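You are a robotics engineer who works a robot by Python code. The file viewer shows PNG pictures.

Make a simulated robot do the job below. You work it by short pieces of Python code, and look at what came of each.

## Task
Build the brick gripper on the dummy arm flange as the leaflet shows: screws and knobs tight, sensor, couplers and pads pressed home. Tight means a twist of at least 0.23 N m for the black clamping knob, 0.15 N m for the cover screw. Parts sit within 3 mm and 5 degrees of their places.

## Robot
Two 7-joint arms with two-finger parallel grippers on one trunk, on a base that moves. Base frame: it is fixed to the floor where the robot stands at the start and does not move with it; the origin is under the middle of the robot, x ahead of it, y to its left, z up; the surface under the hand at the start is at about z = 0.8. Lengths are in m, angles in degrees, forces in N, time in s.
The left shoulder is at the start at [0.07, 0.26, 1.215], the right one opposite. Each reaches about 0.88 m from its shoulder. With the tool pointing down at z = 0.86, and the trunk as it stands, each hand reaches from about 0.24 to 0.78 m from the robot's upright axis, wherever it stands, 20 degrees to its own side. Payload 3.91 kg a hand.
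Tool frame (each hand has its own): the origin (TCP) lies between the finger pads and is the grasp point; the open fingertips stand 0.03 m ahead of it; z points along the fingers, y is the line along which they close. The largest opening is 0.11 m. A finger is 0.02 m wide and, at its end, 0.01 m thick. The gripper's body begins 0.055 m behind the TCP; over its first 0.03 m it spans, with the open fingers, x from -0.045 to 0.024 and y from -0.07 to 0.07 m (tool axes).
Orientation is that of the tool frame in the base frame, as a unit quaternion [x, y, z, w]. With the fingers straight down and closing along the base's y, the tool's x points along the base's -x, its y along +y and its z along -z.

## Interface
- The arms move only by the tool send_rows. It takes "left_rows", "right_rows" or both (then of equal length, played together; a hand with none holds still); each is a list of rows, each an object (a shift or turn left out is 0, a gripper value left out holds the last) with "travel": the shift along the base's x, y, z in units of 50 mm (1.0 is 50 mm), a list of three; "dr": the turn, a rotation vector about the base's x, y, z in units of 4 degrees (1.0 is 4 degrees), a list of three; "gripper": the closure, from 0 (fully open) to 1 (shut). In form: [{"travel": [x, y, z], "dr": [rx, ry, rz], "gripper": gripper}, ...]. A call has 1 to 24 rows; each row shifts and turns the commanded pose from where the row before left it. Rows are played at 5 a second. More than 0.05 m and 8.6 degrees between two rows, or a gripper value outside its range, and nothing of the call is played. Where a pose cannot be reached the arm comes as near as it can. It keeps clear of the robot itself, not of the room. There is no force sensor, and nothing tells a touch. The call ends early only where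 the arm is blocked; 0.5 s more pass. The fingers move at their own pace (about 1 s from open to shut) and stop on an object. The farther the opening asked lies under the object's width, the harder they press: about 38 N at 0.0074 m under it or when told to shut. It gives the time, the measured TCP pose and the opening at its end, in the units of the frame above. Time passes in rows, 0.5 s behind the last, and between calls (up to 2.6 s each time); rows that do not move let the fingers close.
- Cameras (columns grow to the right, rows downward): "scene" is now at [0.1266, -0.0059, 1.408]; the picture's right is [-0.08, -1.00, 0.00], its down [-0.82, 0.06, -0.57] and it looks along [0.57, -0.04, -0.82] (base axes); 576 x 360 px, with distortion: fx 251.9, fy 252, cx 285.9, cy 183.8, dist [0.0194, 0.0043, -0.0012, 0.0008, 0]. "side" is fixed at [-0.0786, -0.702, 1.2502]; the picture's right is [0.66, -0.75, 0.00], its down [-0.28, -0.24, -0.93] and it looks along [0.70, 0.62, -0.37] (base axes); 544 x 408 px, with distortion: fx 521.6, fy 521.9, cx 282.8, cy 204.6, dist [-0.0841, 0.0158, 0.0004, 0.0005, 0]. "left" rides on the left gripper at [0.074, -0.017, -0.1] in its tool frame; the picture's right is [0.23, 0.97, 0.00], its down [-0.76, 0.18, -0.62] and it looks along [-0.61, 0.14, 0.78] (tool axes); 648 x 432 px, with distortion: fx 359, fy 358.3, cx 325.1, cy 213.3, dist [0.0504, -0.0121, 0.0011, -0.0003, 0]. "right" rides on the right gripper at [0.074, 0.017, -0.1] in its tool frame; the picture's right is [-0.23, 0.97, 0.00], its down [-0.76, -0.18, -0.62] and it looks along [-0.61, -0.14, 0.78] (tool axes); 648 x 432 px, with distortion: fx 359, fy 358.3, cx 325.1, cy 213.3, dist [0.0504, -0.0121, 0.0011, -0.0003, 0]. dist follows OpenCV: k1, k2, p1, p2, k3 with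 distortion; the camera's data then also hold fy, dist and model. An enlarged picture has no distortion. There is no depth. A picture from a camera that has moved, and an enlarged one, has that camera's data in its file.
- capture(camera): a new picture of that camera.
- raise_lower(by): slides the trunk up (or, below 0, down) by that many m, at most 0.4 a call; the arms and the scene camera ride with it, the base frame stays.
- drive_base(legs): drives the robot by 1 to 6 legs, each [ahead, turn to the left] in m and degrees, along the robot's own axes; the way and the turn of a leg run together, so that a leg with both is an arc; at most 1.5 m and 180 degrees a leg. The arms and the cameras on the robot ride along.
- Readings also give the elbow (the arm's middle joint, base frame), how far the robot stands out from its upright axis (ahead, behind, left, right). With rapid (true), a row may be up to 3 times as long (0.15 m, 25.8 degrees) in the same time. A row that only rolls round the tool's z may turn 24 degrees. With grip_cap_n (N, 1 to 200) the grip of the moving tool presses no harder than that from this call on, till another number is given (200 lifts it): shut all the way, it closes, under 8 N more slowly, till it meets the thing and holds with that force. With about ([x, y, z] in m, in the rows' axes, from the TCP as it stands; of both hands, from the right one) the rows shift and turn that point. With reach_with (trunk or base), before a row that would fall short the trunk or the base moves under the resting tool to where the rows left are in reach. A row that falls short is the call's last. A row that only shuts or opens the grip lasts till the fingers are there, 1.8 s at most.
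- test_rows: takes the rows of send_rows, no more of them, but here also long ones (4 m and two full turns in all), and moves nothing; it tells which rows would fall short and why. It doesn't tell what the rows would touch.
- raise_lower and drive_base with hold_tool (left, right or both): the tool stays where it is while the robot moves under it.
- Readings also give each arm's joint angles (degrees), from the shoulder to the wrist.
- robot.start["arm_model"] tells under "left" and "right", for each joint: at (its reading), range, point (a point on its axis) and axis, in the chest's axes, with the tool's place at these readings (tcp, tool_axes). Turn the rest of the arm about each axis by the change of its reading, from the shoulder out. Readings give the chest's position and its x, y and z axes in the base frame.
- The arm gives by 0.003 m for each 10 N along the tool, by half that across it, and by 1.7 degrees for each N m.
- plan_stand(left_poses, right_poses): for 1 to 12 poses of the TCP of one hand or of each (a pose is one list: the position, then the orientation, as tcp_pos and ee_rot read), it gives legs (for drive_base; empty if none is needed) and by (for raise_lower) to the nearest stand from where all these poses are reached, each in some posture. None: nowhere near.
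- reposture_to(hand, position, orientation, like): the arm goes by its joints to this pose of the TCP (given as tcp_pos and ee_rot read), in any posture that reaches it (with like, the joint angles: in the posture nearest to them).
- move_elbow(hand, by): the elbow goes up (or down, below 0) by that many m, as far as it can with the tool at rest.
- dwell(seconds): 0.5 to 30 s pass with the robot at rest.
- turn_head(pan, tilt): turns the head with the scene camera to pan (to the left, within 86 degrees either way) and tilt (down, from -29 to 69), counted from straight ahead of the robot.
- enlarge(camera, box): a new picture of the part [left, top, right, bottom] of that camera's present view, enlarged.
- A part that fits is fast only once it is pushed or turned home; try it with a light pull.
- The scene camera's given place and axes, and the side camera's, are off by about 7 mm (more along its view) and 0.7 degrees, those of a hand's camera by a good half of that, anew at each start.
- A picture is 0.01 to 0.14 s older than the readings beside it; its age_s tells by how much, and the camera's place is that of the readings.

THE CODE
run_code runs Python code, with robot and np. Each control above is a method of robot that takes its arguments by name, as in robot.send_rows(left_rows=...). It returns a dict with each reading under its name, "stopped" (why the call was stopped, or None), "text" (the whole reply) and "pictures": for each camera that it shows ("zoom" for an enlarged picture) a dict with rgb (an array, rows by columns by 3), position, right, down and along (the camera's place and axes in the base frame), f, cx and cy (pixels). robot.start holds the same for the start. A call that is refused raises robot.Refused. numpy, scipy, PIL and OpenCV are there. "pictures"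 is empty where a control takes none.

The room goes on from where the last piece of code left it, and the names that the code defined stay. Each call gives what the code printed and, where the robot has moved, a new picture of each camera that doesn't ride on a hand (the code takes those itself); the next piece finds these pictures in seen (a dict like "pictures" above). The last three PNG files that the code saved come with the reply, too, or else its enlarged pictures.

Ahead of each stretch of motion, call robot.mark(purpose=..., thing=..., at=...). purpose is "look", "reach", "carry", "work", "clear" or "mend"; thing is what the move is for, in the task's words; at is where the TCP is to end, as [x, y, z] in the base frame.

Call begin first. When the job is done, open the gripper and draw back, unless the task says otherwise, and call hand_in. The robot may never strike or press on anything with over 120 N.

Request:
begin()

```text
The code runs in /workdir/runs/start0.
time_s: 0.0
left_tcp_pos: [0.544, 0.3236, 1.1752]
left_ee_rot: [0.0, 1.0, 0.0, 0.0]
left_finger_gap: 0.1099
left_joint angles: [133.0, 31.8, -123.5, 88.7, -83.6, 35.6, 138.1]
left_elbow: [0.3255, 0.4407, 1.4325]
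right_tcp_pos: [0.3673, -0.1191, 1.0836]
right_ee_rot: [0.0, 1.0, 0.0, -0.001]
right_finger_gap: 0.11
right_joint angles: [112.3, 19.4, -85.2, 133.8, -83.6, 23.5, -153.4]
right_elbow: [0.4093, -0.3577, 1.3556]
trunk travel left (down, up): [-0.725, 0.215]
robot x, y, heading: [0.0018, 0.0005, -0.2]
stands out: [0.598, 0.284, 0.521, 0.426]
chest position: [-0.0002, -0.0002, 1.2153]
chest axes: [[1.0, 0.0, -0.0002], [0.0, 1.0, -0.0001], [0.0002, 0.0001, 1.0]]
head pan, tilt: [-4.5, 55.2]
at 0 s; pictures: scene, side
```

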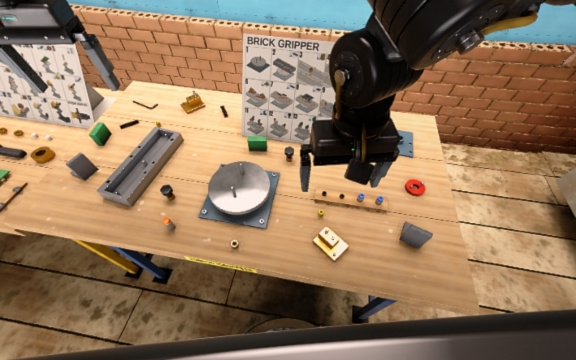

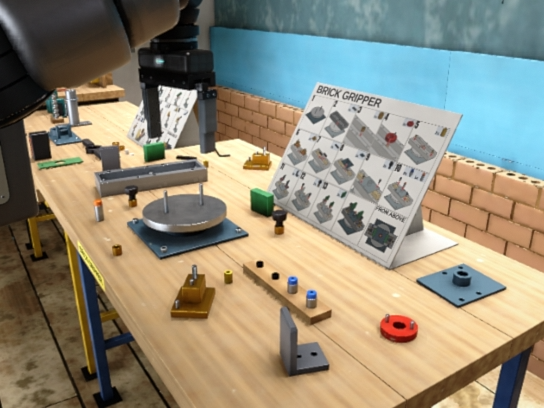

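```python
from PIL import Image
print(robot.start.keys())
def save(p,name):
    Image.fromarray(p['rgb']).save(name)
r=robot.enlarge(camera='side',box=[262,76,470,276])
print(r['text'])
z=r['pictures']['zoom']; print(z['rgb'].shape, {k:v for k,v in z.items() if k!='rgb'})
save(z,'a.png')
r=robot.enlarge(camera='scene',box=[235,30,355,150])
save(r['pictures']['zoom'],'b.png')
```

```text
dict_keys(['stopped', 'text', 'time_s', 'left_tcp_pos', 'left_ee_rot', 'left_finger_gap', 'left_joint angles', 'left_elbow', 'right_tcp_pos', 'right_ee_rot', 'right_finger_gap', 'right_joint angles', 'right_elbow', 'trunk travel left (down, up)', 'robot x, y, heading', 'stands out', 'chest position', 'chest axes', 'head pan, tilt', 'pictures', 'arm_model'])
2.02 times; it has an f, cx and cy of its own
(410, 544, 3) {'position': array([-0.0786, -0.702 ,  1.2502]), 'right': array([ 0.6629, -0.7487,  0.    ]), 'down': array([-0.2759, -0.2443, -0.9296]), 'along': array([ 0.696 ,  0.6162, -0.3685]), 'f': 1053.6, 'cx': 101.0, 'cy': 263.7, 'age_s': 0.053}
at 0 s; pictures: a.png, b.png
```

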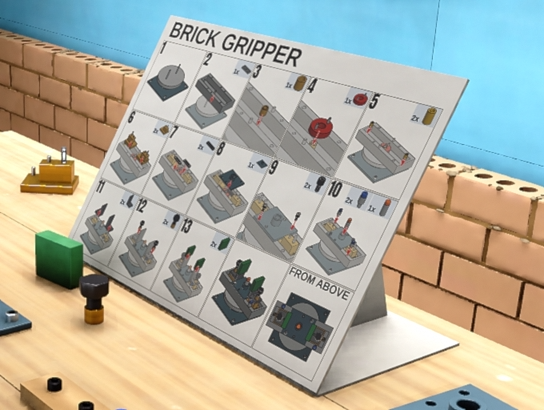

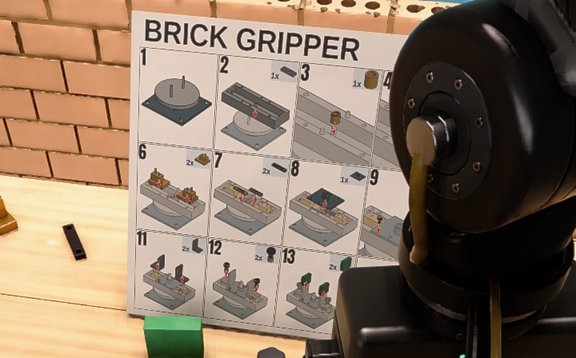

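```python
def zoom(cam,box,name=None):
    r=robot.enlarge(camera=cam,box=box)
    z=r['pictures']['zoom']
    if name: save(z,name)
    return z
zoom('scene',[240,46,305,86],'a.png')
zoom('scene',[240,76,305,116],'b.png')
zoom('scene',[240,105,305,145],'c.png')
```

```text
at 0 s; pictures: a.png, b.png, c.png
```

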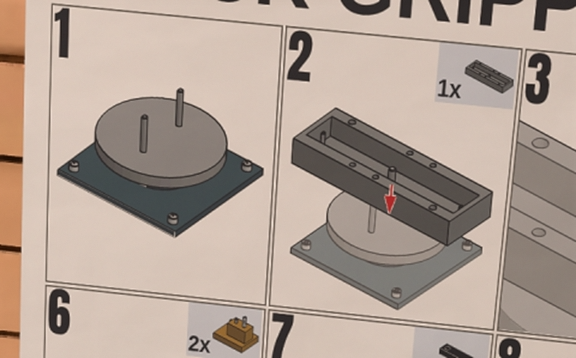

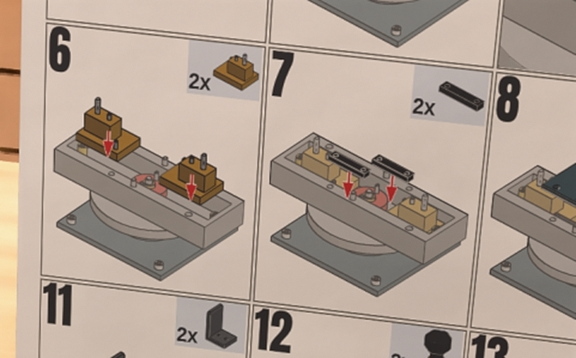

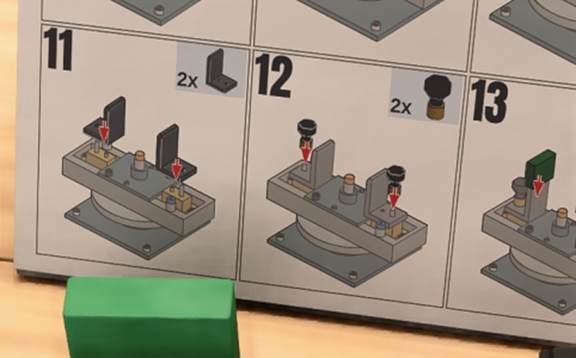

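```python
zoom('side',[300,96,390,163],'a.png')
zoom('side',[365,104,455,171],'b.png')
zoom('side',[335,150,425,217],'c.png')
```

```text
at 0 s; pictures: a.png, b.png, c.png
```

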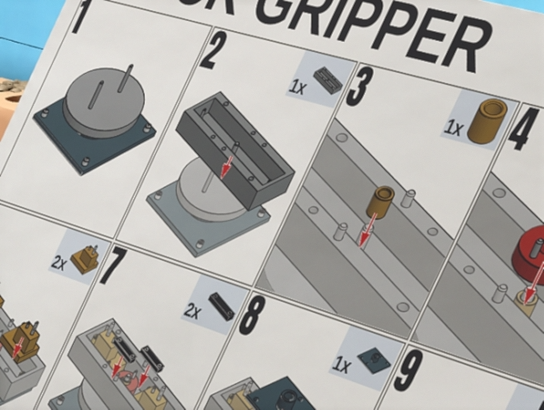

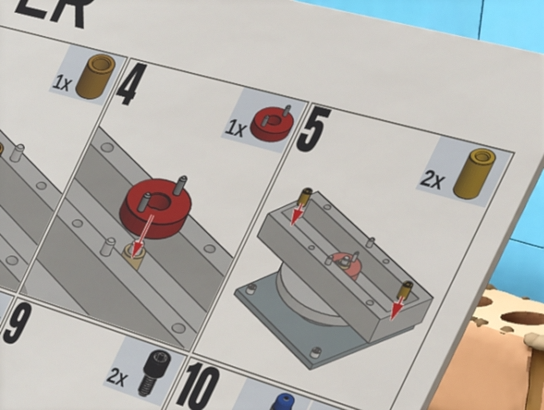

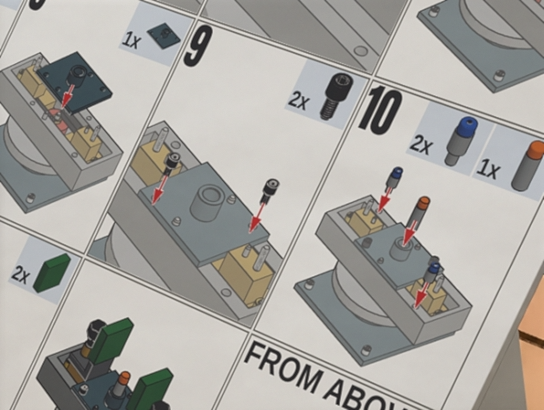

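```python
zoom('side',[325,198,415,265],'a.png')
zoom('side',[268,160,358,227],'b.png')
zoom('side',[280,130,370,197],'c.png')
```

```text
at 0 s; pictures: a.png, b.png, c.png
```

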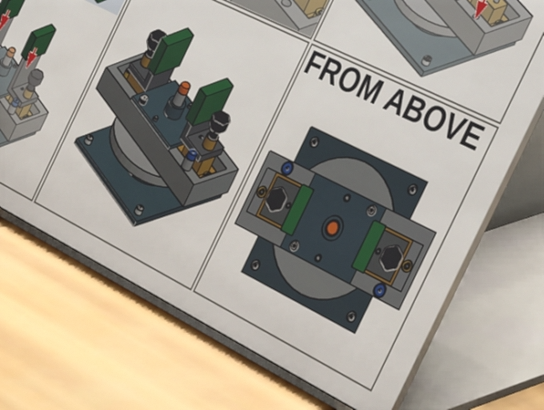

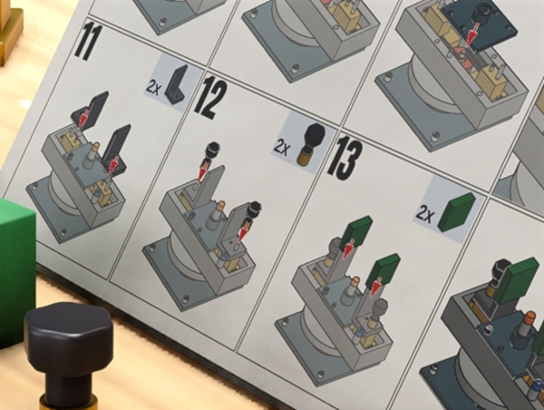

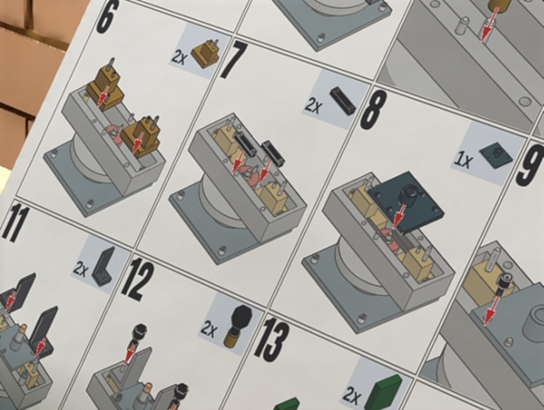

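```python
zoom('scene',[85,110,205,210],'a.png')
zoom('scene',[190,150,300,235],'b.png')
zoom('scene',[305,170,445,265],'c.png')
```

```text
at 0 s; pictures: a.png, b.png, c.png
```

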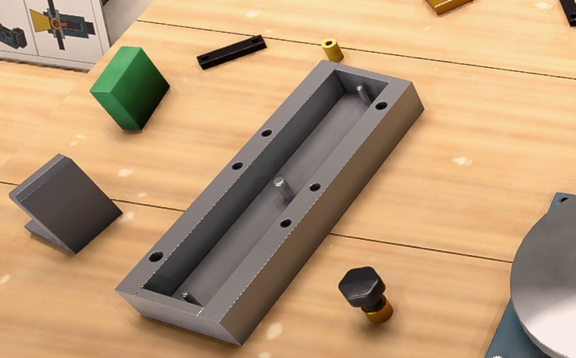

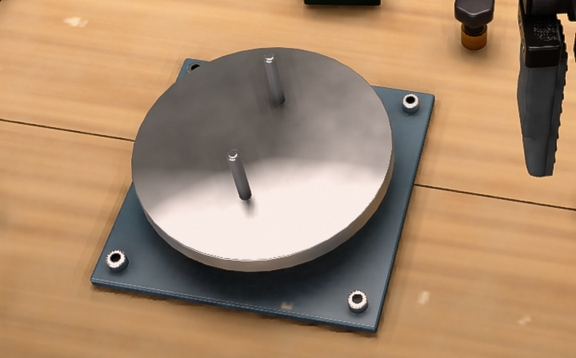

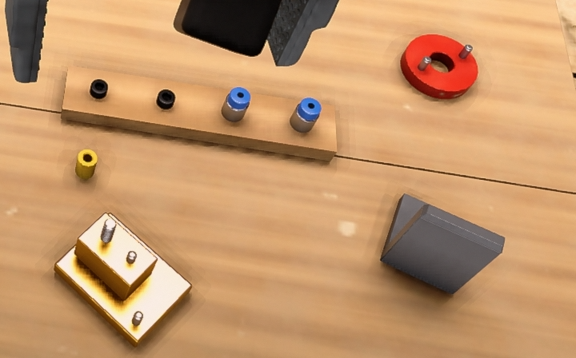

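```python
rl=robot.capture(camera='left'); save(rl['pictures']['left'],'a.png')
rr=robot.capture(camera='right'); save(rr['pictures']['right'],'b.png')
print(rl['text']); print(rr['text'])
print({k:v for k,v in rr['pictures']['right'].items() if k!='rgb'})
print({k:v for k,v in robot.start['pictures']['scene'].items() if k!='rgb'})
print(robot.start['arm_model'])
```

```text
taken
taken
{'position': array([ 0.2929, -0.1023,  1.1846]), 'right': array([ 2.260e-01,  9.741e-01, -4.000e-04]), 'down': array([ 0.762 , -0.1765,  0.6231]), 'along': array([ 0.6069, -0.1411, -0.7822]), 'f': 359.0, 'cx': 325.1, 'cy': 213.3, 'fy': 358.3, 'dist': array([ 0.0504, -0.0121,  0.0011, -0.0003,  0.    ]), 'model': 'radial', 'age_s': 0.025}
{'position': array([ 0.1266, -0.0059,  1.408 ]), 'right': array([-7.77e-02, -9.97e-01,  1.00e-04]), 'down': array([-0.819 ,  0.0638, -0.5703]), 'along': array([ 0.5686, -0.0444, -0.8215]), 'f': 251.9, 'cx': 285.9, 'cy': 183.8, 'fy': 252.0, 'dist': array([ 0.0194,  0.0043, -0.0012,  0.0008,  0.    ]), 'model': 'radial', 'age_s': 0.029}
{'left': {'at': [133.05, 31.83, -123.48, 88.7, -83.65, 35.6, 138.08], 'range': [[-66.0, 170.0], [-23.0, 147.0], [-147.0, 147.0], [2.0, 144.0], [-84.0, 84.0], [-115.0, 115.0], [-172.0, 172.0]], 'point': [[0.0698, 0.1877, 0.0001], [0.0698, 0.2601, 0.0001], [0.1403, 0.3199, 0.066], [0.3263, 0.4376, 0.2164], [0.5103, 0.2928, 0.2137], [0.5439, 0.323, 0.1506], [0.5439, 0.323, 0.0956]], 'axis': [[0.0, -1.0, -0.0001], [-0.6828, -0.0001, 0.7306], [-0.6208, -0.5273, -0.5801], [0.3568, 0.4688, -0.808], [-0.6048, -0.5432, -0.5823], [-0.6681, 0.7441, -0.0003], [-0.0003, 0.0, 1.0]], 'slides': [False, False, False, False, False, False, False], 'tcp': [0.544, 0.323, -0.0394], 'tool_axes': [[-1.0, 0.0001, -0.0003], [0.0001, 1.0, 0.0], [0.0003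, 0.0, -1.0]]}, 'right': {'at': [112.26, 19.44, -85.19, 133.85, -83.65, 23.47, -153.39], 'range': [[-66.0, 170.0], [-23.0, 147.0], [-147.0, 147.0], [2.0, 144.0], [-84.0, 84.0], [-115.0, 115.0], [-172.0, 172.0]], 'point': [[0.0698, -0.1879, 0.0001], [0.0698, -0.2602, 0.0001], [0.1688, -0.298, 0.0406], [0.4085, -0.357, 0.1416], [0.3397, -0.1335, 0.1305], [0.3673, -0.1196, 0.0594], [0.3673, -0.1196, 0.0044]], 'axis': [[0.0, -1.0, -0.0001], [0.379, 0.0001, -0.9254], [0.8727, -0.3328, 0.3574], [-0.4035, -0.0791, 0.9115], [0.8199, 0.4109, 0.3986], [-0.4483, 0.8939, 0.0005], [0.0, 0.0006, -1.0]], 'slides': [False, False, False, False, False, False, False], 'tcp': [0.3673, -0.1195, -0.1306], 'tool_axes': [[-1.0, -0.0003, 0.0], [-0.0003, 1.0, 0.0006], [0.0, 0.0006, -1.0]]}}
at 0 s; pictures: a.png, b.png
```

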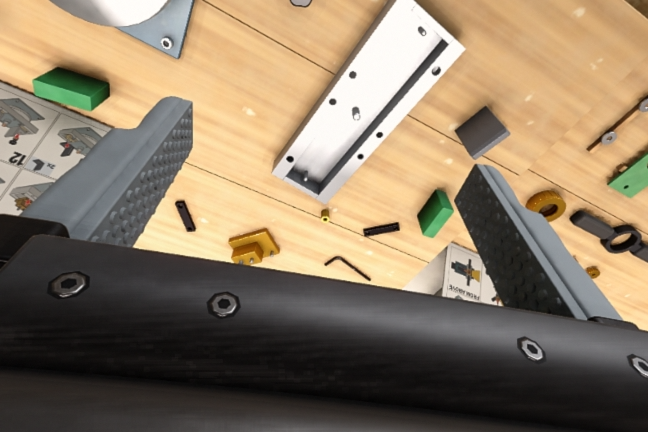

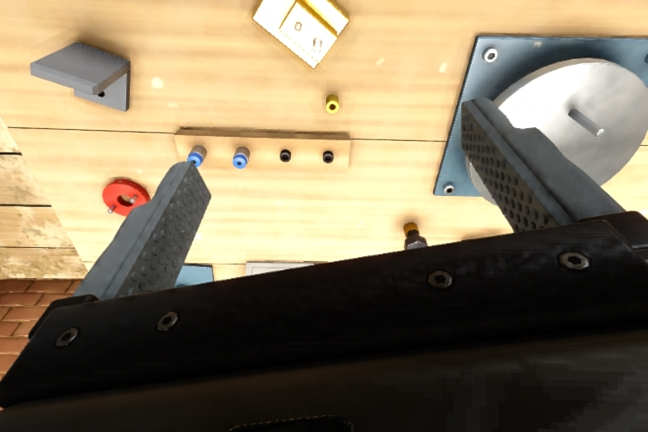

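```python
import cv2, pickle, json
from scipy.spatial.transform import Rotation as Rot
from scipy.optimize import least_squares
np.set_printoptions(precision=4,suppress=True,linewidth=160)
def camR(p): return np.array([p['right'],p['down'],p['along']],float)
def Kof(p): return np.array([[p['f'],0,p['cx']],[0,p.get('fy',p['f']),p['cy']],[0,0,1.]])
def norm_xy(p,uv):
    uv=np.array(uv,float).reshape(-1,1,2)
    d=np.array(p.get('dist',np.zeros(5)),float)
    return cv2.undistortPoints(uv,Kof(p),d).reshape(-1,2)
def ray(p,uv):
    n=norm_xy(p,uv); v=np.c_[n,np.ones(len(n))]@camR(p)
    return v/np.linalg.norm(v,axis=1,keepdims=True)
def onz(p,uv,z):
    v=ray(p,uv); o=np.array(p['position'])
    return (o+v*((z-o[2])/v[:,2:3])).squeeze()
def proj(p,P):
    P=np.array(P,float).reshape(-1,3); c=(P-np.array(p['position']))@camR(p).T
    d=np.array(p.get('dist',np.zeros(5)),float)
    return cv2.projectPoints(c,np.zeros(3),np.zeros(3),Kof(p),d)[0].reshape(-1,2).squeeze()
Z={}
Z['s_far']=zoom('scene',[125,80,240,140],'a.png')
Z['l_far']=zoom('left',[160,180,320,286],'b.png')
Z['l_far2']=zoom('left',[305,180,465,286],'c.png')
```

```text
at 0 s; pictures: a.png, b.png, c.png
```

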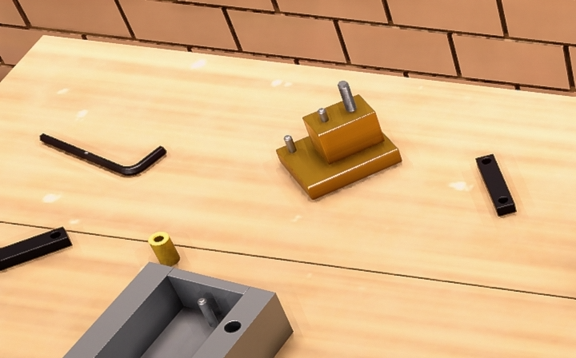

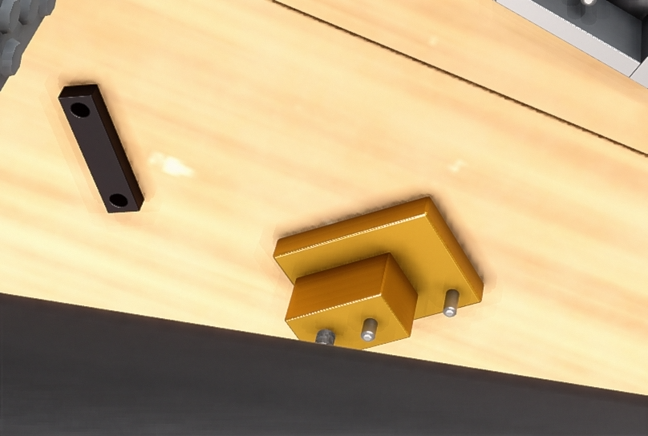

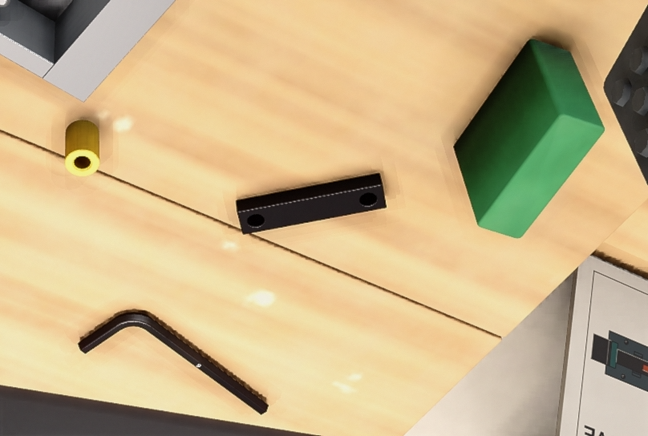

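```python
Z['d_flange']=zoom('side',[120,170,256,272],'a.png')
Z['d_rack']=zoom('side',[220,245,340,335],'b.png')
Z['d_slide']=zoom('side',[150,255,240,323],'c.png')
```

```text
at 0 s; pictures: a.png, b.png, c.png
```

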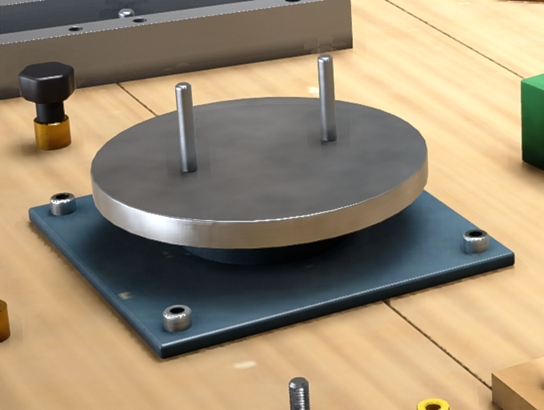

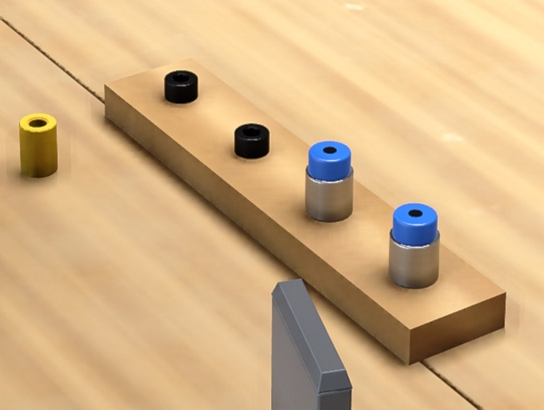

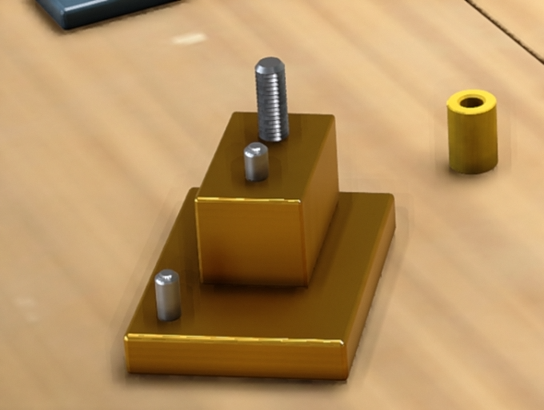

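```python
Z['d_cover']=zoom('side',[412,245,512,320],'a.png')
Z['d_disc']=zoom('side',[352,290,442,358],'b.png')
Z['d_jaw']=zoom('side',[255,300,360,380],'c.png')
```

```text
at 0 s; pictures: a.png, b.png, c.png
```

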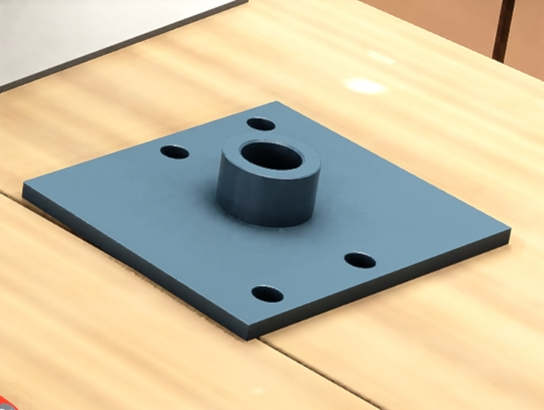

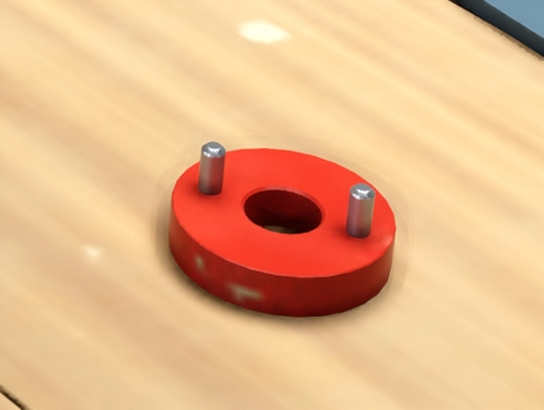

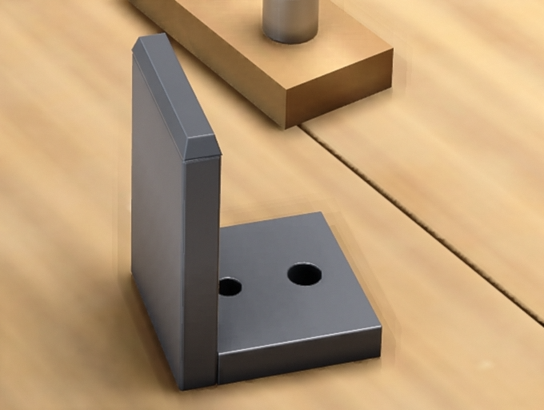

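```python
Z['d_hous']=zoom('side',[85,135,215,232],'a.png')
Z['d_sens']=zoom('side',[75,180,175,262],'b.png')
Z['d_knob']=zoom('side',[225,175,315,243],'c.png')
```

```text
at 0 s; pictures: a.png, b.png, c.png
```

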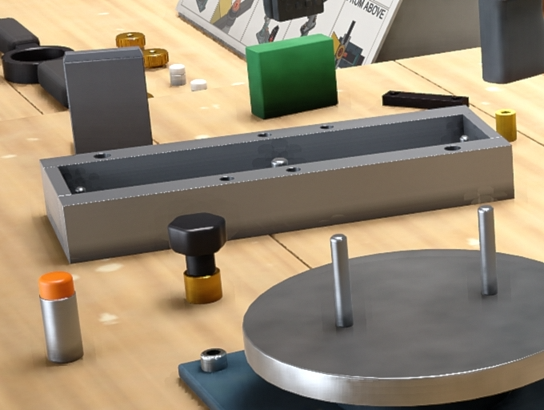

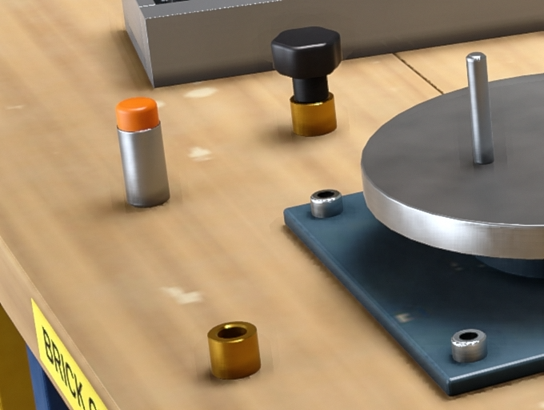

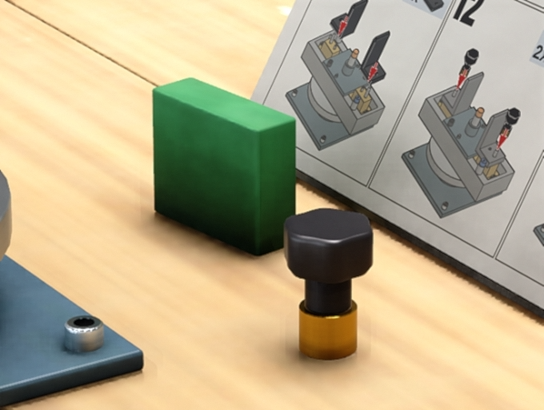

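```python
zoom('scene',[243,84,299,116],'a.png')
zoom('scene',[290,84,330,116],'b.png')
zoom('side',[358,212,408,256],'c.png')
```

```text
at 0 s; pictures: a.png, b.png, c.png
```

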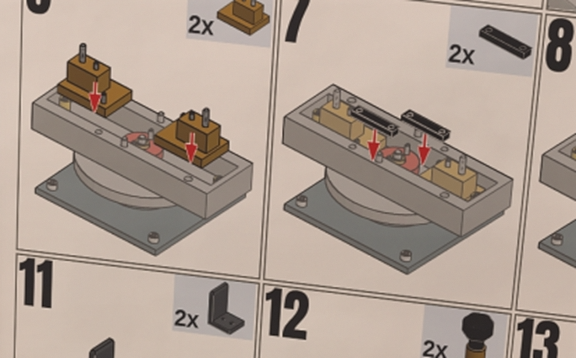

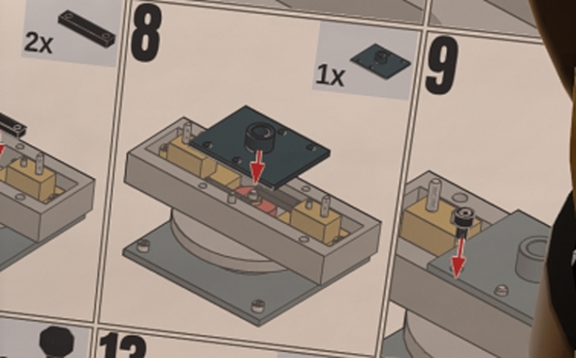

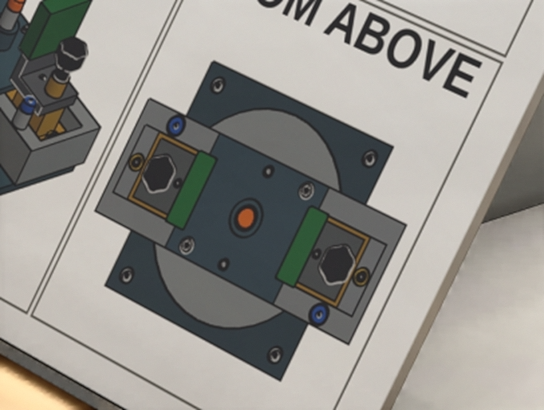

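```python
Z['r_rack']=zoom('right',[170,80,360,206],'a.png')
Z['r_flange']=zoom('right',[400,30,648,200],'b.png')
Z['l_hous']=zoom('left',[215,0,525,206],'c.png')
```

```text
at 0 s; pictures: a.png, b.png, c.png
```

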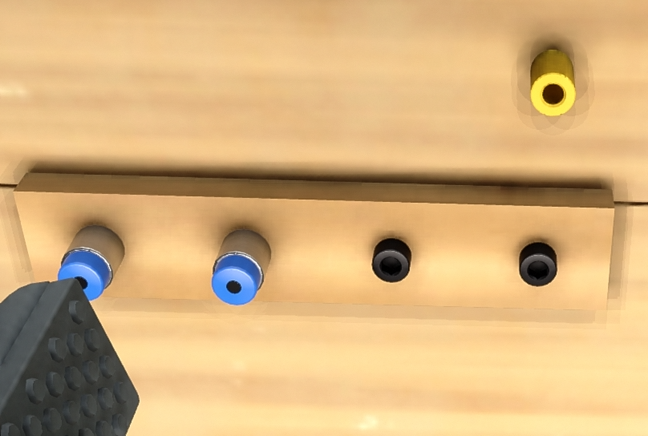

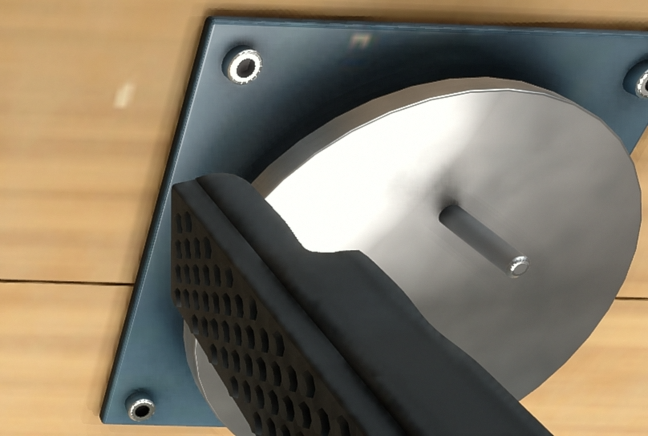

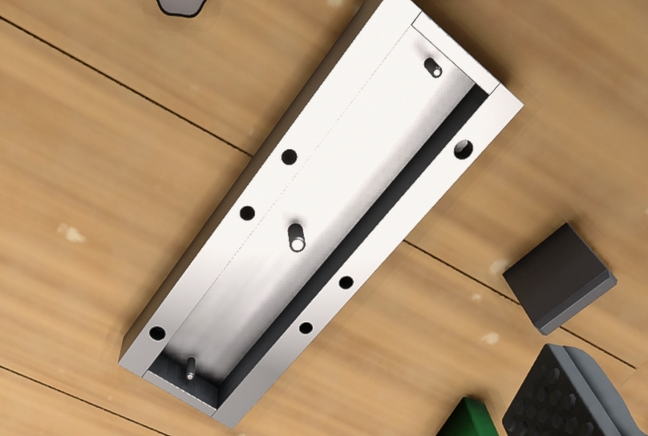

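```python
Z['r_jaw']=zoom('right',[10,25,145,115],'a.png')
Z['r_slide']=zoom('right',[245,0,360,76],'b.png')
Z['l_fl']=zoom('left',[25,0,205,120],'c.png')
```

```text
at 0 s; pictures: a.png, b.png, c.png
```

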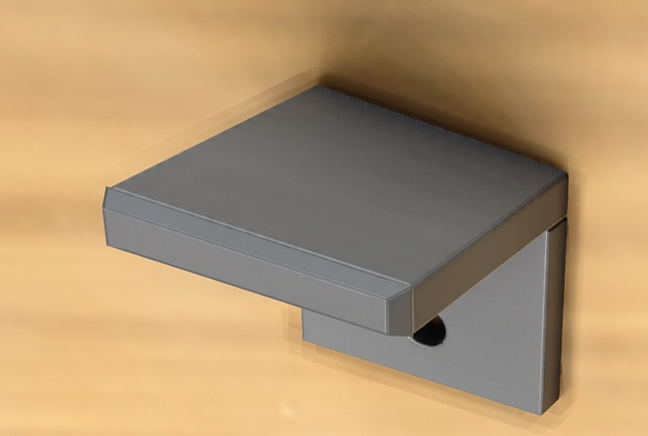

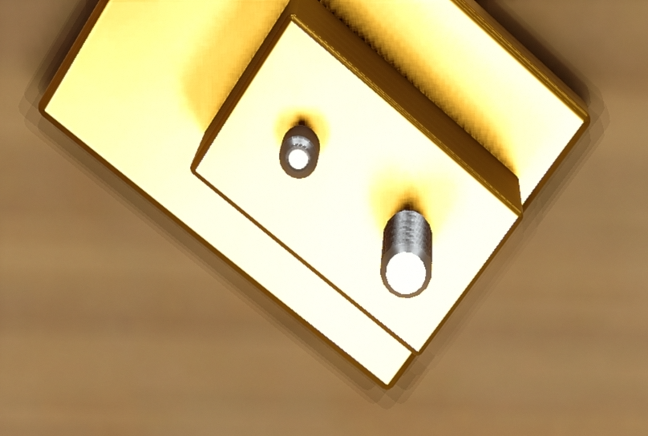

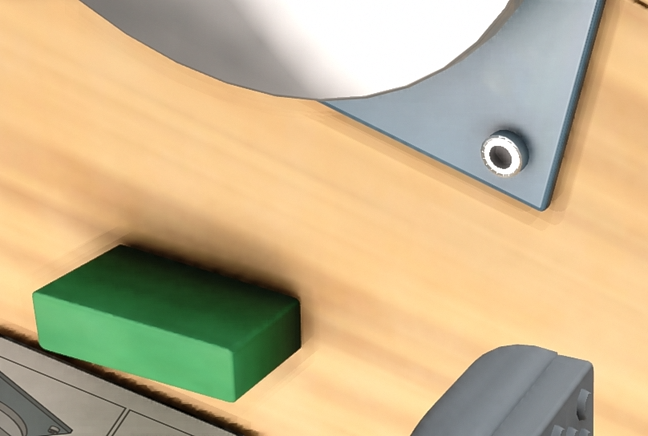

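```python
Z['s_hous']=zoom('scene',[85,110,205,210]); Z['s_flange']=zoom('scene',[190,150,300,235]); Z['s_right']=zoom('scene',[305,170,445,265])
CAMOF={'s':'scene','d':'side','l':'left','r':'right'}
OBS={
's_hous':dict(h1=(381,105),h2=(315,187),h3=(286,223),h4=(266,133),h5=(237,166),h6=(156,256),hc=(279,181),y2=(329,43),k2a=(207,59),k2b=(257,41),he1=(360,87),he2=(185,295)),
's_flange':dict(bNL=(115,258),bNR=(357,300),bFR=(410,100),bFL=(195,67),pN=(233,155),pF=(269,59)),
's_right':dict(sc1=(98,86),sc2=(165,97),co1=(240,95),co2=(311,105),y1=(87,157),dp1=(427,61),dp2=(469,48),st1=(110,223),dw1=(132,254),lp1=(138,315)),
'd_flange':dict(bNL=(62,197),bNR=(176,311),bFR=(475,234),pN=(183,85),pF=(324,57)),
'd_rack':dict(sc1=(181,77),sc2=(252,131),co1=(330,149),co2=(415,212),y1=(38,123)),
'd_slide':dict(st1=(269,62),dw1=(256,146),lp1=(167,274),y1=(471,101)),
'd_disc':dict(dp1=(213,146),dp2=(362,188)),
'd_hous':dict(h6=(99,155),h5=(264,134),h4=(326,126),h3=(226,178),h2=(292,169),h1=(452,148),hc=(279,160),y2=(505,112),pN=(338,237),pF=(485,206),bNL=(213,353)),
'r_rack':dict(y1=(553,94),sc1=(538,269),sc2=(391,265),co1=(233,287),co2=(81,283)),
'r_flange':dict(bNR=(244,67),bFR=(142,409),pN=(519,266)),
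'r_slide':dict(st1=(405,273),dw1=(298,159)),
'l_hous':dict(h3=(289,157),h2=(247,213),h1=(157,333),h6=(463,149),h5=(346,283),h4=(306,328),hc=(298,244),he2=(437,73),he1=(191,377)),
'l_fl':dict(bFL=(501,156)),
'l_far2':dict(y2=(82,162),k2b=(255,220),k2a=(368,199)),
'l_far':dict(k1a=(79,110),k1b=(118,200),lp2=(450,312),dw2=(368,336)),
's_far':dict(k1b=(487,161),k1a=(504,199),lp2=(288,137),dw2=(322,110),y2=(159,238),k2b=(56,234),h1=(233,326),he1=(202,301)),
}
CAL={c:np.zeros(6) for c in ['scene','side','left','right']}
def fix(p,c,cal=None):
    d=(CAL[c] if cal is None else cal)
    R=camR(p); q=dict(p)
    q['position']=np.array(p['position'])+d[:3]@R
    R2=Rot.from_rotvec(d[3:]).as_matrix().T@R
    u,s,vt=np.linalg.svd(R2); R2=u@vt
    q['right'],q['down'],q['along']=R2
    return q
def tri(rays):
    A=np.zeros((3,3));b=np.zeros(3)
    for o,v in rays:
        M=np.eye(3)-np.outer(v,v);A+=M;b+=M@o
    return np.linalg.solve(A,b)
def pin(p,P):
    c=(np.array(P,float).reshape(-1,3)-p['position'])@camR(p).T
    return np.c_[p['f']*c[:,0]/c[:,2]+p['cx'],p.get('fy',p['f'])*c[:,1]/c[:,2]+p['cy']]
names=sorted({n for o in OBS.values() for n in o})
P0={n:tri([(Z[k]['position'],ray(Z[k],o[n])[0]) for k,o in OBS.items() if n in o]) for n in names}
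same=[['h1','h2','h3','h4','h5','h6'],['bNL','bNR','bFR','bFL'],['pN','pF'],['sc1','sc2'],['co1','co2'],['y1','y2'],['dp1','dp2'],['k1a','k1b','k2a','k2b'],['lp1','lp2'],['dw1','dw2'],['he1','he2']]
cams=list(CAL)
def res(x):
    cal={c:x[6*i:6*i+6] for i,c in enumerate(cams)}
    P={n:x[24+3*i:27+3*i] for i,n in enumerate(names)}
    r=[]
    for k,o in OBS.items():
        q=fix(Z[k],CAMOF[k[0]],cal[CAMOF[k[0]]])
        r+=list(((pin(q,[P[n] for n in o])-np.array(list(o.values())))/1.0).ravel())
    for c in cams:
        s=(0.005,np.radians(0.5)) if c in('scene','side') else (0.0025,np.radians(0.3))
        r+=list(cal[c][:3]/s[0])+list(cal[c][3:]/s[1])
    for g in same:
        z=np.array([P[n][2] for n in g]); r+=list((z-z.mean())/0.0001)
    return np.array(r)
s=least_squares(res,np.r_[np.zeros(24),np.concatenate([P0[n] for n in names])],x_scale=0.001)
print(np.sqrt(np.mean(s.fun**2)),np.abs(s.fun).max())
for i,c in enumerate(cams): CAL[c]=s.x[6*i:6*i+6]; print(c,CAL[c][:3]*1000,np.degrees(CAL[c][3:]))
PT={n:s.x[24+3*i:27+3*i] for i,n in enumerate(names)}
for n in names: print(n,PT[n])
print({k:v for k,v in rr.items() if k not in('pictures',)})
```

```text
0.4351295144271728 2.1890638544317036
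scene [  3.0147   0.4323 -10.9453] [ 0.2909 -0.2766 -0.0783]
side [-0.2867  4.4226  4.0644] [-0.0602  0.2407 -0.215 ]
left [-1.662  -0.0905  3.3289] [ 0.1011  0.0182 -0.1379]
right [ 1.1171  0.1795 -2.2575] [-0.0408  0.3024  0.161 ]
bFL [0.6233 0.15   0.8132]
bFR [ 0.5814 -0.0049  0.8131]
bNL [0.4687 0.1907 0.8131]
bNR [0.4272 0.0356 0.8131]
co1 [ 0.473  -0.2396  0.8355]
co2 [ 0.4603 -0.2874  0.8355]
dp1 [ 0.502  -0.3945  0.8213]
dp2 [ 0.5105 -0.4304  0.8213]
dw1 [ 0.3547 -0.1374  0.844 ]
dw2 [0.9364 0.2865 0.844 ]
h1 [0.7295 0.3163 0.8336]
h2 [0.6369 0.3544 0.8336]
h3 [0.6    0.3695 0.8336]
h4 [0.7033 0.411  0.8336]
h5 [0.6665 0.4261 0.8336]
h6 [0.5732 0.464  0.8336]
hc [0.6515 0.3902 0.8276]
he1 [0.7644 0.3458 0.8243]
he2 [0.5413 0.4368 0.8243]
k1a [0.8752 0.1585 0.8052]
k1b [0.9203 0.1739 0.8052]
k2a [0.8385 0.5163 0.8052]
k2b [0.8611 0.4738 0.8052]
lp1 [ 0.3228 -0.1394  0.8216]
lp2 [0.9375 0.3184 0.8216]
pF [0.5619 0.0828 0.8926]
pN [0.488  0.1023 0.8926]
sc1 [ 0.4986 -0.1429  0.8191]
sc2 [ 0.4858 -0.1911  0.8191]
st1 [ 0.3709 -0.1244  0.8573]
y1 [ 0.4404 -0.1251  0.8171]
y2 [0.8374 0.3923 0.8171]
{'stopped': None, 'text': 'taken', 'taken': ''}
at 0 s; pictures: 039_zoom.png, 040_zoom.png, 041_zoom.png
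```

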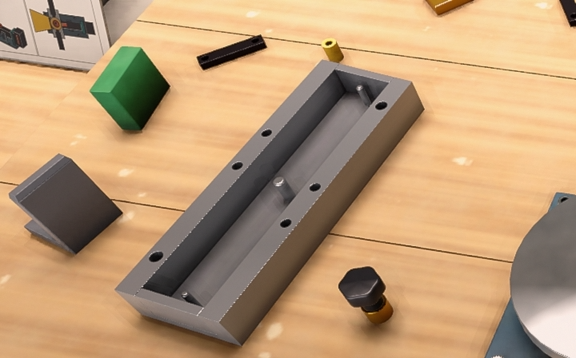

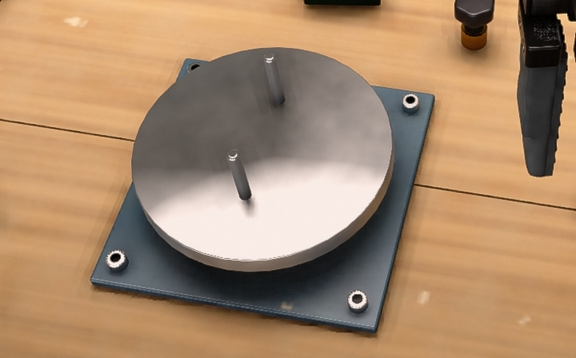

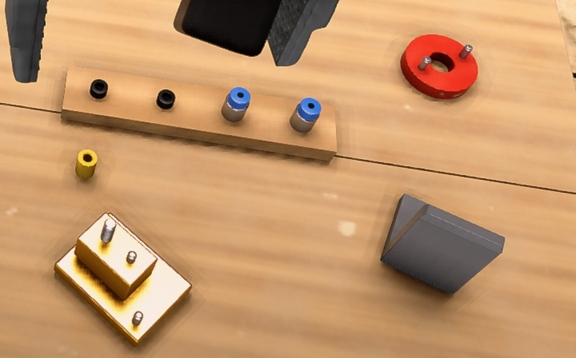

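```python
def F(k): return fix(Z[k],CAMOF[k[0]])
def OZ(k,uv,z): return onz(F(k),uv,z)
def TRI(**kw): 
    rays=[(F(k)['position'],ray(F(k),uv)[0]) for k,uv in kw.items()]
    P=tri(rays); e=[np.linalg.norm(np.cross(P-o,v))*1000 for o,v in rays]
    return P,np.round(e,2)
print('housing corners',OZ('l_hous',[(523,103),(232,429),(118,363),(422,12),(488,93),(215,416),(141,377)],0.8336))
print('housing bottom',TRI(s_hous=(241,345),d_hous=(70,262)),TRI(s_hous=(424,109),d_hous=(514,198)))
print('housing top',TRI(s_hous=(222,323),d_hous=(64,205)),TRI(s_hous=(412,81),d_hous=(512,143),l_hous=(118,363)))
print('flange top (pin base)',TRI(s_flange=(244,195),d_flange=(188,168),r_flange=(450,214)),TRI(s_flange=(278,100),d_flange=(328,137)))
print('plate corner',TRI(s_flange=(376,329),d_flange=(161,347),r_flange=(211,24)))
print('rack corners',TRI(s_right=(336,152),d_rack=(410,330),r_rack=(16,191)),TRI(s_right=(62,112),d_rack=(105,85),r_rack=(614,208)),TRI(s_right=(333,161),d_rack=(409,364),r_rack=(29,172)))
Z['s_all']=robot.start['pictures']['scene']; Z['d_all']=robot.start['pictures']['side']
print('table',OZ('s_all',[(20,232),(478,308),(435,117),(132,81)],0.8))
print('leaflet',OZ('s_all',[(243,136),(330,146)],0.8),OZ('d_all',[(268,193),(386,268),(457,246)],0.8))
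print('leaflet top',TRI(s_all=(243,34),d_all=(317,83)))
Z['s_near']=zoom('scene',[150,175,260,262],'a.png')
Z['s_cov']=zoom('scene',[370,120,440,200],'b.png')
Z['s_jaw2']=zoom('scene',[55,115,150,190],'c.png')
```

```text
housing corners [[0.5432 0.4855 0.8336]
 [0.7952 0.3827 0.8336]
 [0.7585 0.2944 0.8336]
 [0.5152 0.4156 0.8336]
 [0.5429 0.4648 0.8336]
 [0.7867 0.3682 0.8336]
 [0.766  0.3114 0.8336]]
housing bottom (array([0.5084, 0.3977, 0.7982]), array([0.29, 0.29])) (array([0.7596, 0.2952, 0.7971]), array([0., 0.]))
housing top (array([0.5065, 0.3931, 0.8347]), array([0.73, 0.73])) (array([0.7589, 0.2941, 0.8338]), array([0.2 , 0.51, 0.57]))
flange top (pin base) (array([0.4879, 0.1029, 0.8481]), array([0.25, 0.3 , 0.52])) (array([0.5621, 0.0835, 0.8481]), array([0.11, 0.11]))
plate corner (array([0.4106, 0.0253, 0.8045]), array([0.61, 0.45, 0.9 ]))
rack corners (array([ 0.435 , -0.3063,  0.8105]), array([0.43, 0.22, 0.35])) (array([ 0.4854, -0.1141,  0.8103]), array([1.45, 0.55, 0.94])) (array([ 0.4343, -0.3068,  0.7979]), array([1.56, 0.19, 1.45]))
table [[ 0.4509  0.6597  0.8   ]
 [ 0.1882 -0.4325  0.8   ]
 [ 0.8044 -0.5977  0.8   ]
 [ 1.1169  0.5583  0.8   ]]
leaflet [[ 0.7634  0.0942  0.8   ]
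 [ 0.6938 -0.1964  0.8   ]] [[ 0.7966  0.1145  0.8   ]
 [ 0.6577 -0.3003  0.8   ]
 [ 0.8272 -0.3584  0.8   ]]
leaflet top (array([0.9105, 0.0603, 1.0599]), array([0.95, 0.95]))
at 0 s; pictures: a.png, b.png, c.png
```

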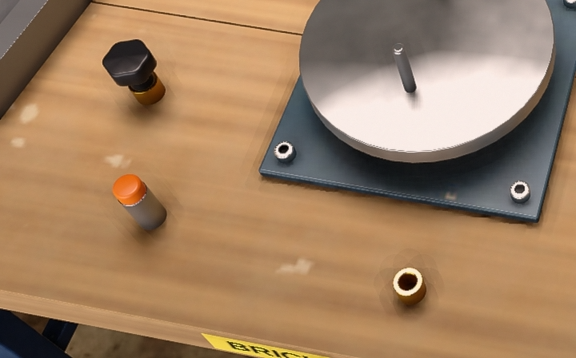

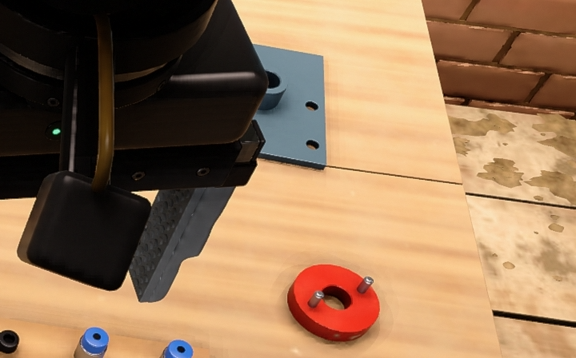

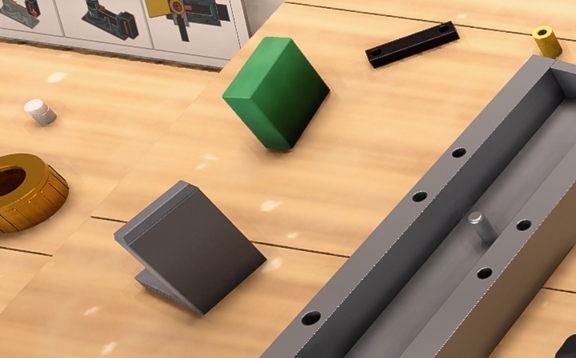

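```python
SIZE={'scene':(576,360),'side':(544,408),'left':(648,432),'right':(648,432)}
def cur(cam):
    p=robot.capture(camera=cam)['pictures'][cam]; return fix(p,cam)
def tiles(cam,pts,mag=6,raw=None):
    # enlarged pictures covering 3D points pts
    p=raw if raw is not None else cur(cam); W,H=SIZE[cam]
    uv=proj(p,pts).reshape(-1,2); lo=np.maximum(uv.min(0)-2,0); hi=np.minimum(uv.max(0)+2,[W,H])
    if (hi-lo).min()<=2: return []
    tw,th=W/mag,H/mag
    nx=int(np.ceil((hi[0]-lo[0])/(tw*0.9))); ny=int(np.ceil((hi[1]-lo[1])/(th*0.9)))
    out=[]
    for i in range(nx):
        for j in range(ny):
            cx=lo[0]+(i+.5)*(hi[0]-lo[0])/nx; cy=lo[1]+(j+.5)*(hi[1]-lo[1])/ny
            l=int(np.clip(cx-tw/2,0,W-tw)); t=int(np.clip(cy-th/2,0,H-th))
            out.append(robot.enlarge(camera=cam,box=[l,t,int(l+tw),int(t+th)])['pictures']['zoom'])
    return out
def sample(ts,cam,P):
    sh=P.shape[:2]; acc=np.zeros(sh+(3,),np.float32); ws=np.zeros(sh,np.float32)
    for t in ts:
        uv=pin(fix(t,cam),P.reshape(-1,3)).reshape(sh+(2,)).astype(np.float32)
        h,w=t['rgb'].shape[:2]
        wt=np.clip(np.minimum(np.minimum(uv[...,0],w-1-uv[...,0]),np.minimum(uv[...,1],h-1-uv[...,1])),0,15)
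        im=cv2.remap(t['rgb'],uv[...,0],uv[...,1],cv2.INTER_CUBIC).astype(np.float32)
        acc+=im*wt[...,None]; ws+=wt
    return (acc/np.maximum(ws,1e-6)[...,None]).astype(np.uint8)
def rect(cam,c,yaw=0,half=(0.04,0.04),s=8,mag=None,ts=None,grid=10,gamma=1.0,R=None):
    # picture right = part x (yaw), picture up = part y ; s px per mm
    c=np.array(c,float); a=np.radians(yaw); ex=np.array([np.cos(a),np.sin(a),0]); ey=np.array([-np.sin(a),np.cos(a),0])
    if R is not None: ex,ey=R
    nx,ny=int(round(half[0]*1000*s)),int(round(half[1]*1000*s))
    X,Y=np.meshgrid(np.arange(-nx,nx+1)/s/1000,-np.arange(-ny,ny+1)/s/1000)
    P=c+X[...,None]*ex+Y[...,None]*ey
    if ts is None:
        p=cur(cam)
        if mag is None: mag=float(np.clip(s*1000*np.linalg.norm(c-p['position'])/p['f'],1.5,6))
        ts=tiles(cam,[P[0,0],P[0,-1],P[-1,0],P[-1,-1]],mag,p)
    im=sample(ts,cam,P)
    if gamma!=1: im=(255*(im/255.)**gamma).astype(np.uint8)
    return dict(im=im,raw=im.copy(),c=c,ex=ex,ey=ey,s=s,nx=nx,ny=ny,ts=ts,cam=cam,grid=grid)
def gridded(r):
    im=r['im'].copy(); s=r['s']; g=r['grid']
    if g:
        for i in range(-int(r['nx']/s/g),int(r['nx']/s/g)+1):
            x=int(round(r['nx']+i*g*s))
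            cv2.putText(im,str(i*g),(x-10,12),0,0.36,(0,255,255),1)
            for j in range(-int(r['ny']/s/g),int(r['ny']/s/g)+1):
                y=int(round(r['ny']-j*g*s)); cv2.drawMarker(im,(x,y),(0,255,255),0,5,1)
                if i==0: cv2.putText(im,str(j*g),(1,y+4),0,0.36,(0,255,255),1)
    return im
def show(ims,name,vert=False):
    ims=[gridded(i) if isinstance(i,dict) else i for i in ims]
    if vert:
        w=max(i.shape[1] for i in ims); im=np.vstack([np.pad(i,((0,4),(0,w-i.shape[1]),(0,0))) for i in ims])
    else:
        h=max(i.shape[0] for i in ims); im=np.hstack([np.pad(i,((0,h-i.shape[0]),(0,4),(0,0))) for i in ims])
    Image.fromarray(im).save(name)
hc0=np.array([0.6516,0.3903,0.8336]); hy0=-22.2
a=rect('left',hc0,hy0,(0.145,0.055),s=4.5,gamma=1.6); b=rect('scene',hc0,hy0,(0.145,0.055),s=4.5,gamma=0.7)
show([a,b],'a.png',True)
```

```text
at 0 s; pictures: a.png
```

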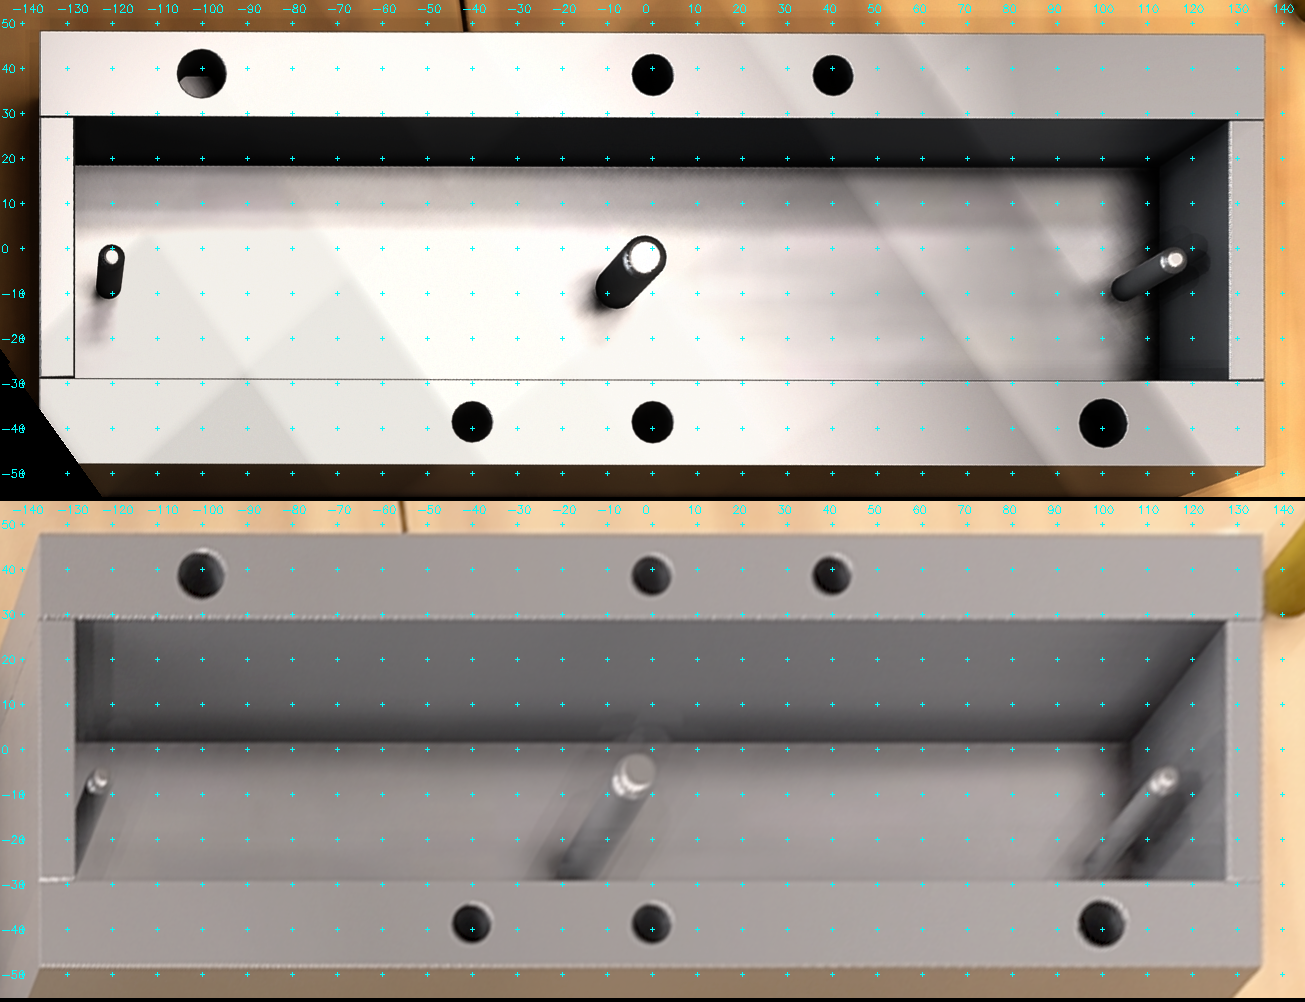

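```python
ZT=0.798
print('base top',TRI(d_slide=(347,343),s_right=(191,287),r_slide=(42,110)),TRI(d_slide=(126,336),s_right=(135,341)),TRI(d_slide=(394,194),s_right=(110,213),r_slide=(388,386)),TRI(s_right=(55,266),r_slide=(587,120)))
print('block top',TRI(d_slide=(301,201),r_slide=(194,170)),TRI(d_slide=(196,198),r_slide=(292,17)),TRI(d_slide=(334,115),r_slide=(418,353)),TRI(d_slide=(233,112),r_slide=(521,212)))
d=PT['dw1']-PT['st1']; y1=np.degrees(np.arctan2(d[1],d[0])); print(y1,np.linalg.norm(d[:2]))
c=PT['st1'].copy(); c[2]=ZT+0.010
ex=np.array([np.cos(np.radians(y1)),np.sin(np.radians(y1)),0])
a=rect('scene',c+ex*0.02,y1,(0.05,0.04),s=6)
c[2]=ZT+0.038
b=rect('scene',c+ex*0.02,y1,(0.05,0.04),s=6)
show([a,b],'a.png')
```

```text
base top (array([ 0.3444, -0.1809,  0.8083]), array([0.92, 0.96, 0.4 ])) (array([ 0.3104, -0.1372,  0.8084]), array([0.09, 0.09])) (array([ 0.4006, -0.1359,  0.8087]), array([0.48, 0.32, 0.52])) (array([ 0.367 , -0.093 ,  0.8035]), array([0.5, 0.5]))
block top (array([ 0.3543, -0.1548,  0.8348]), array([0.13, 0.13])) (array([ 0.3374, -0.134 ,  0.835 ]), array([0.01, 0.01])) (array([ 0.3891, -0.127 ,  0.8347]), array([0.17, 0.17])) (array([ 0.3718, -0.106 ,  0.835 ]), array([0.16, 0.16]))
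-141.41562271537217 0.020821113467141727
at 0 s; pictures: a.png
```

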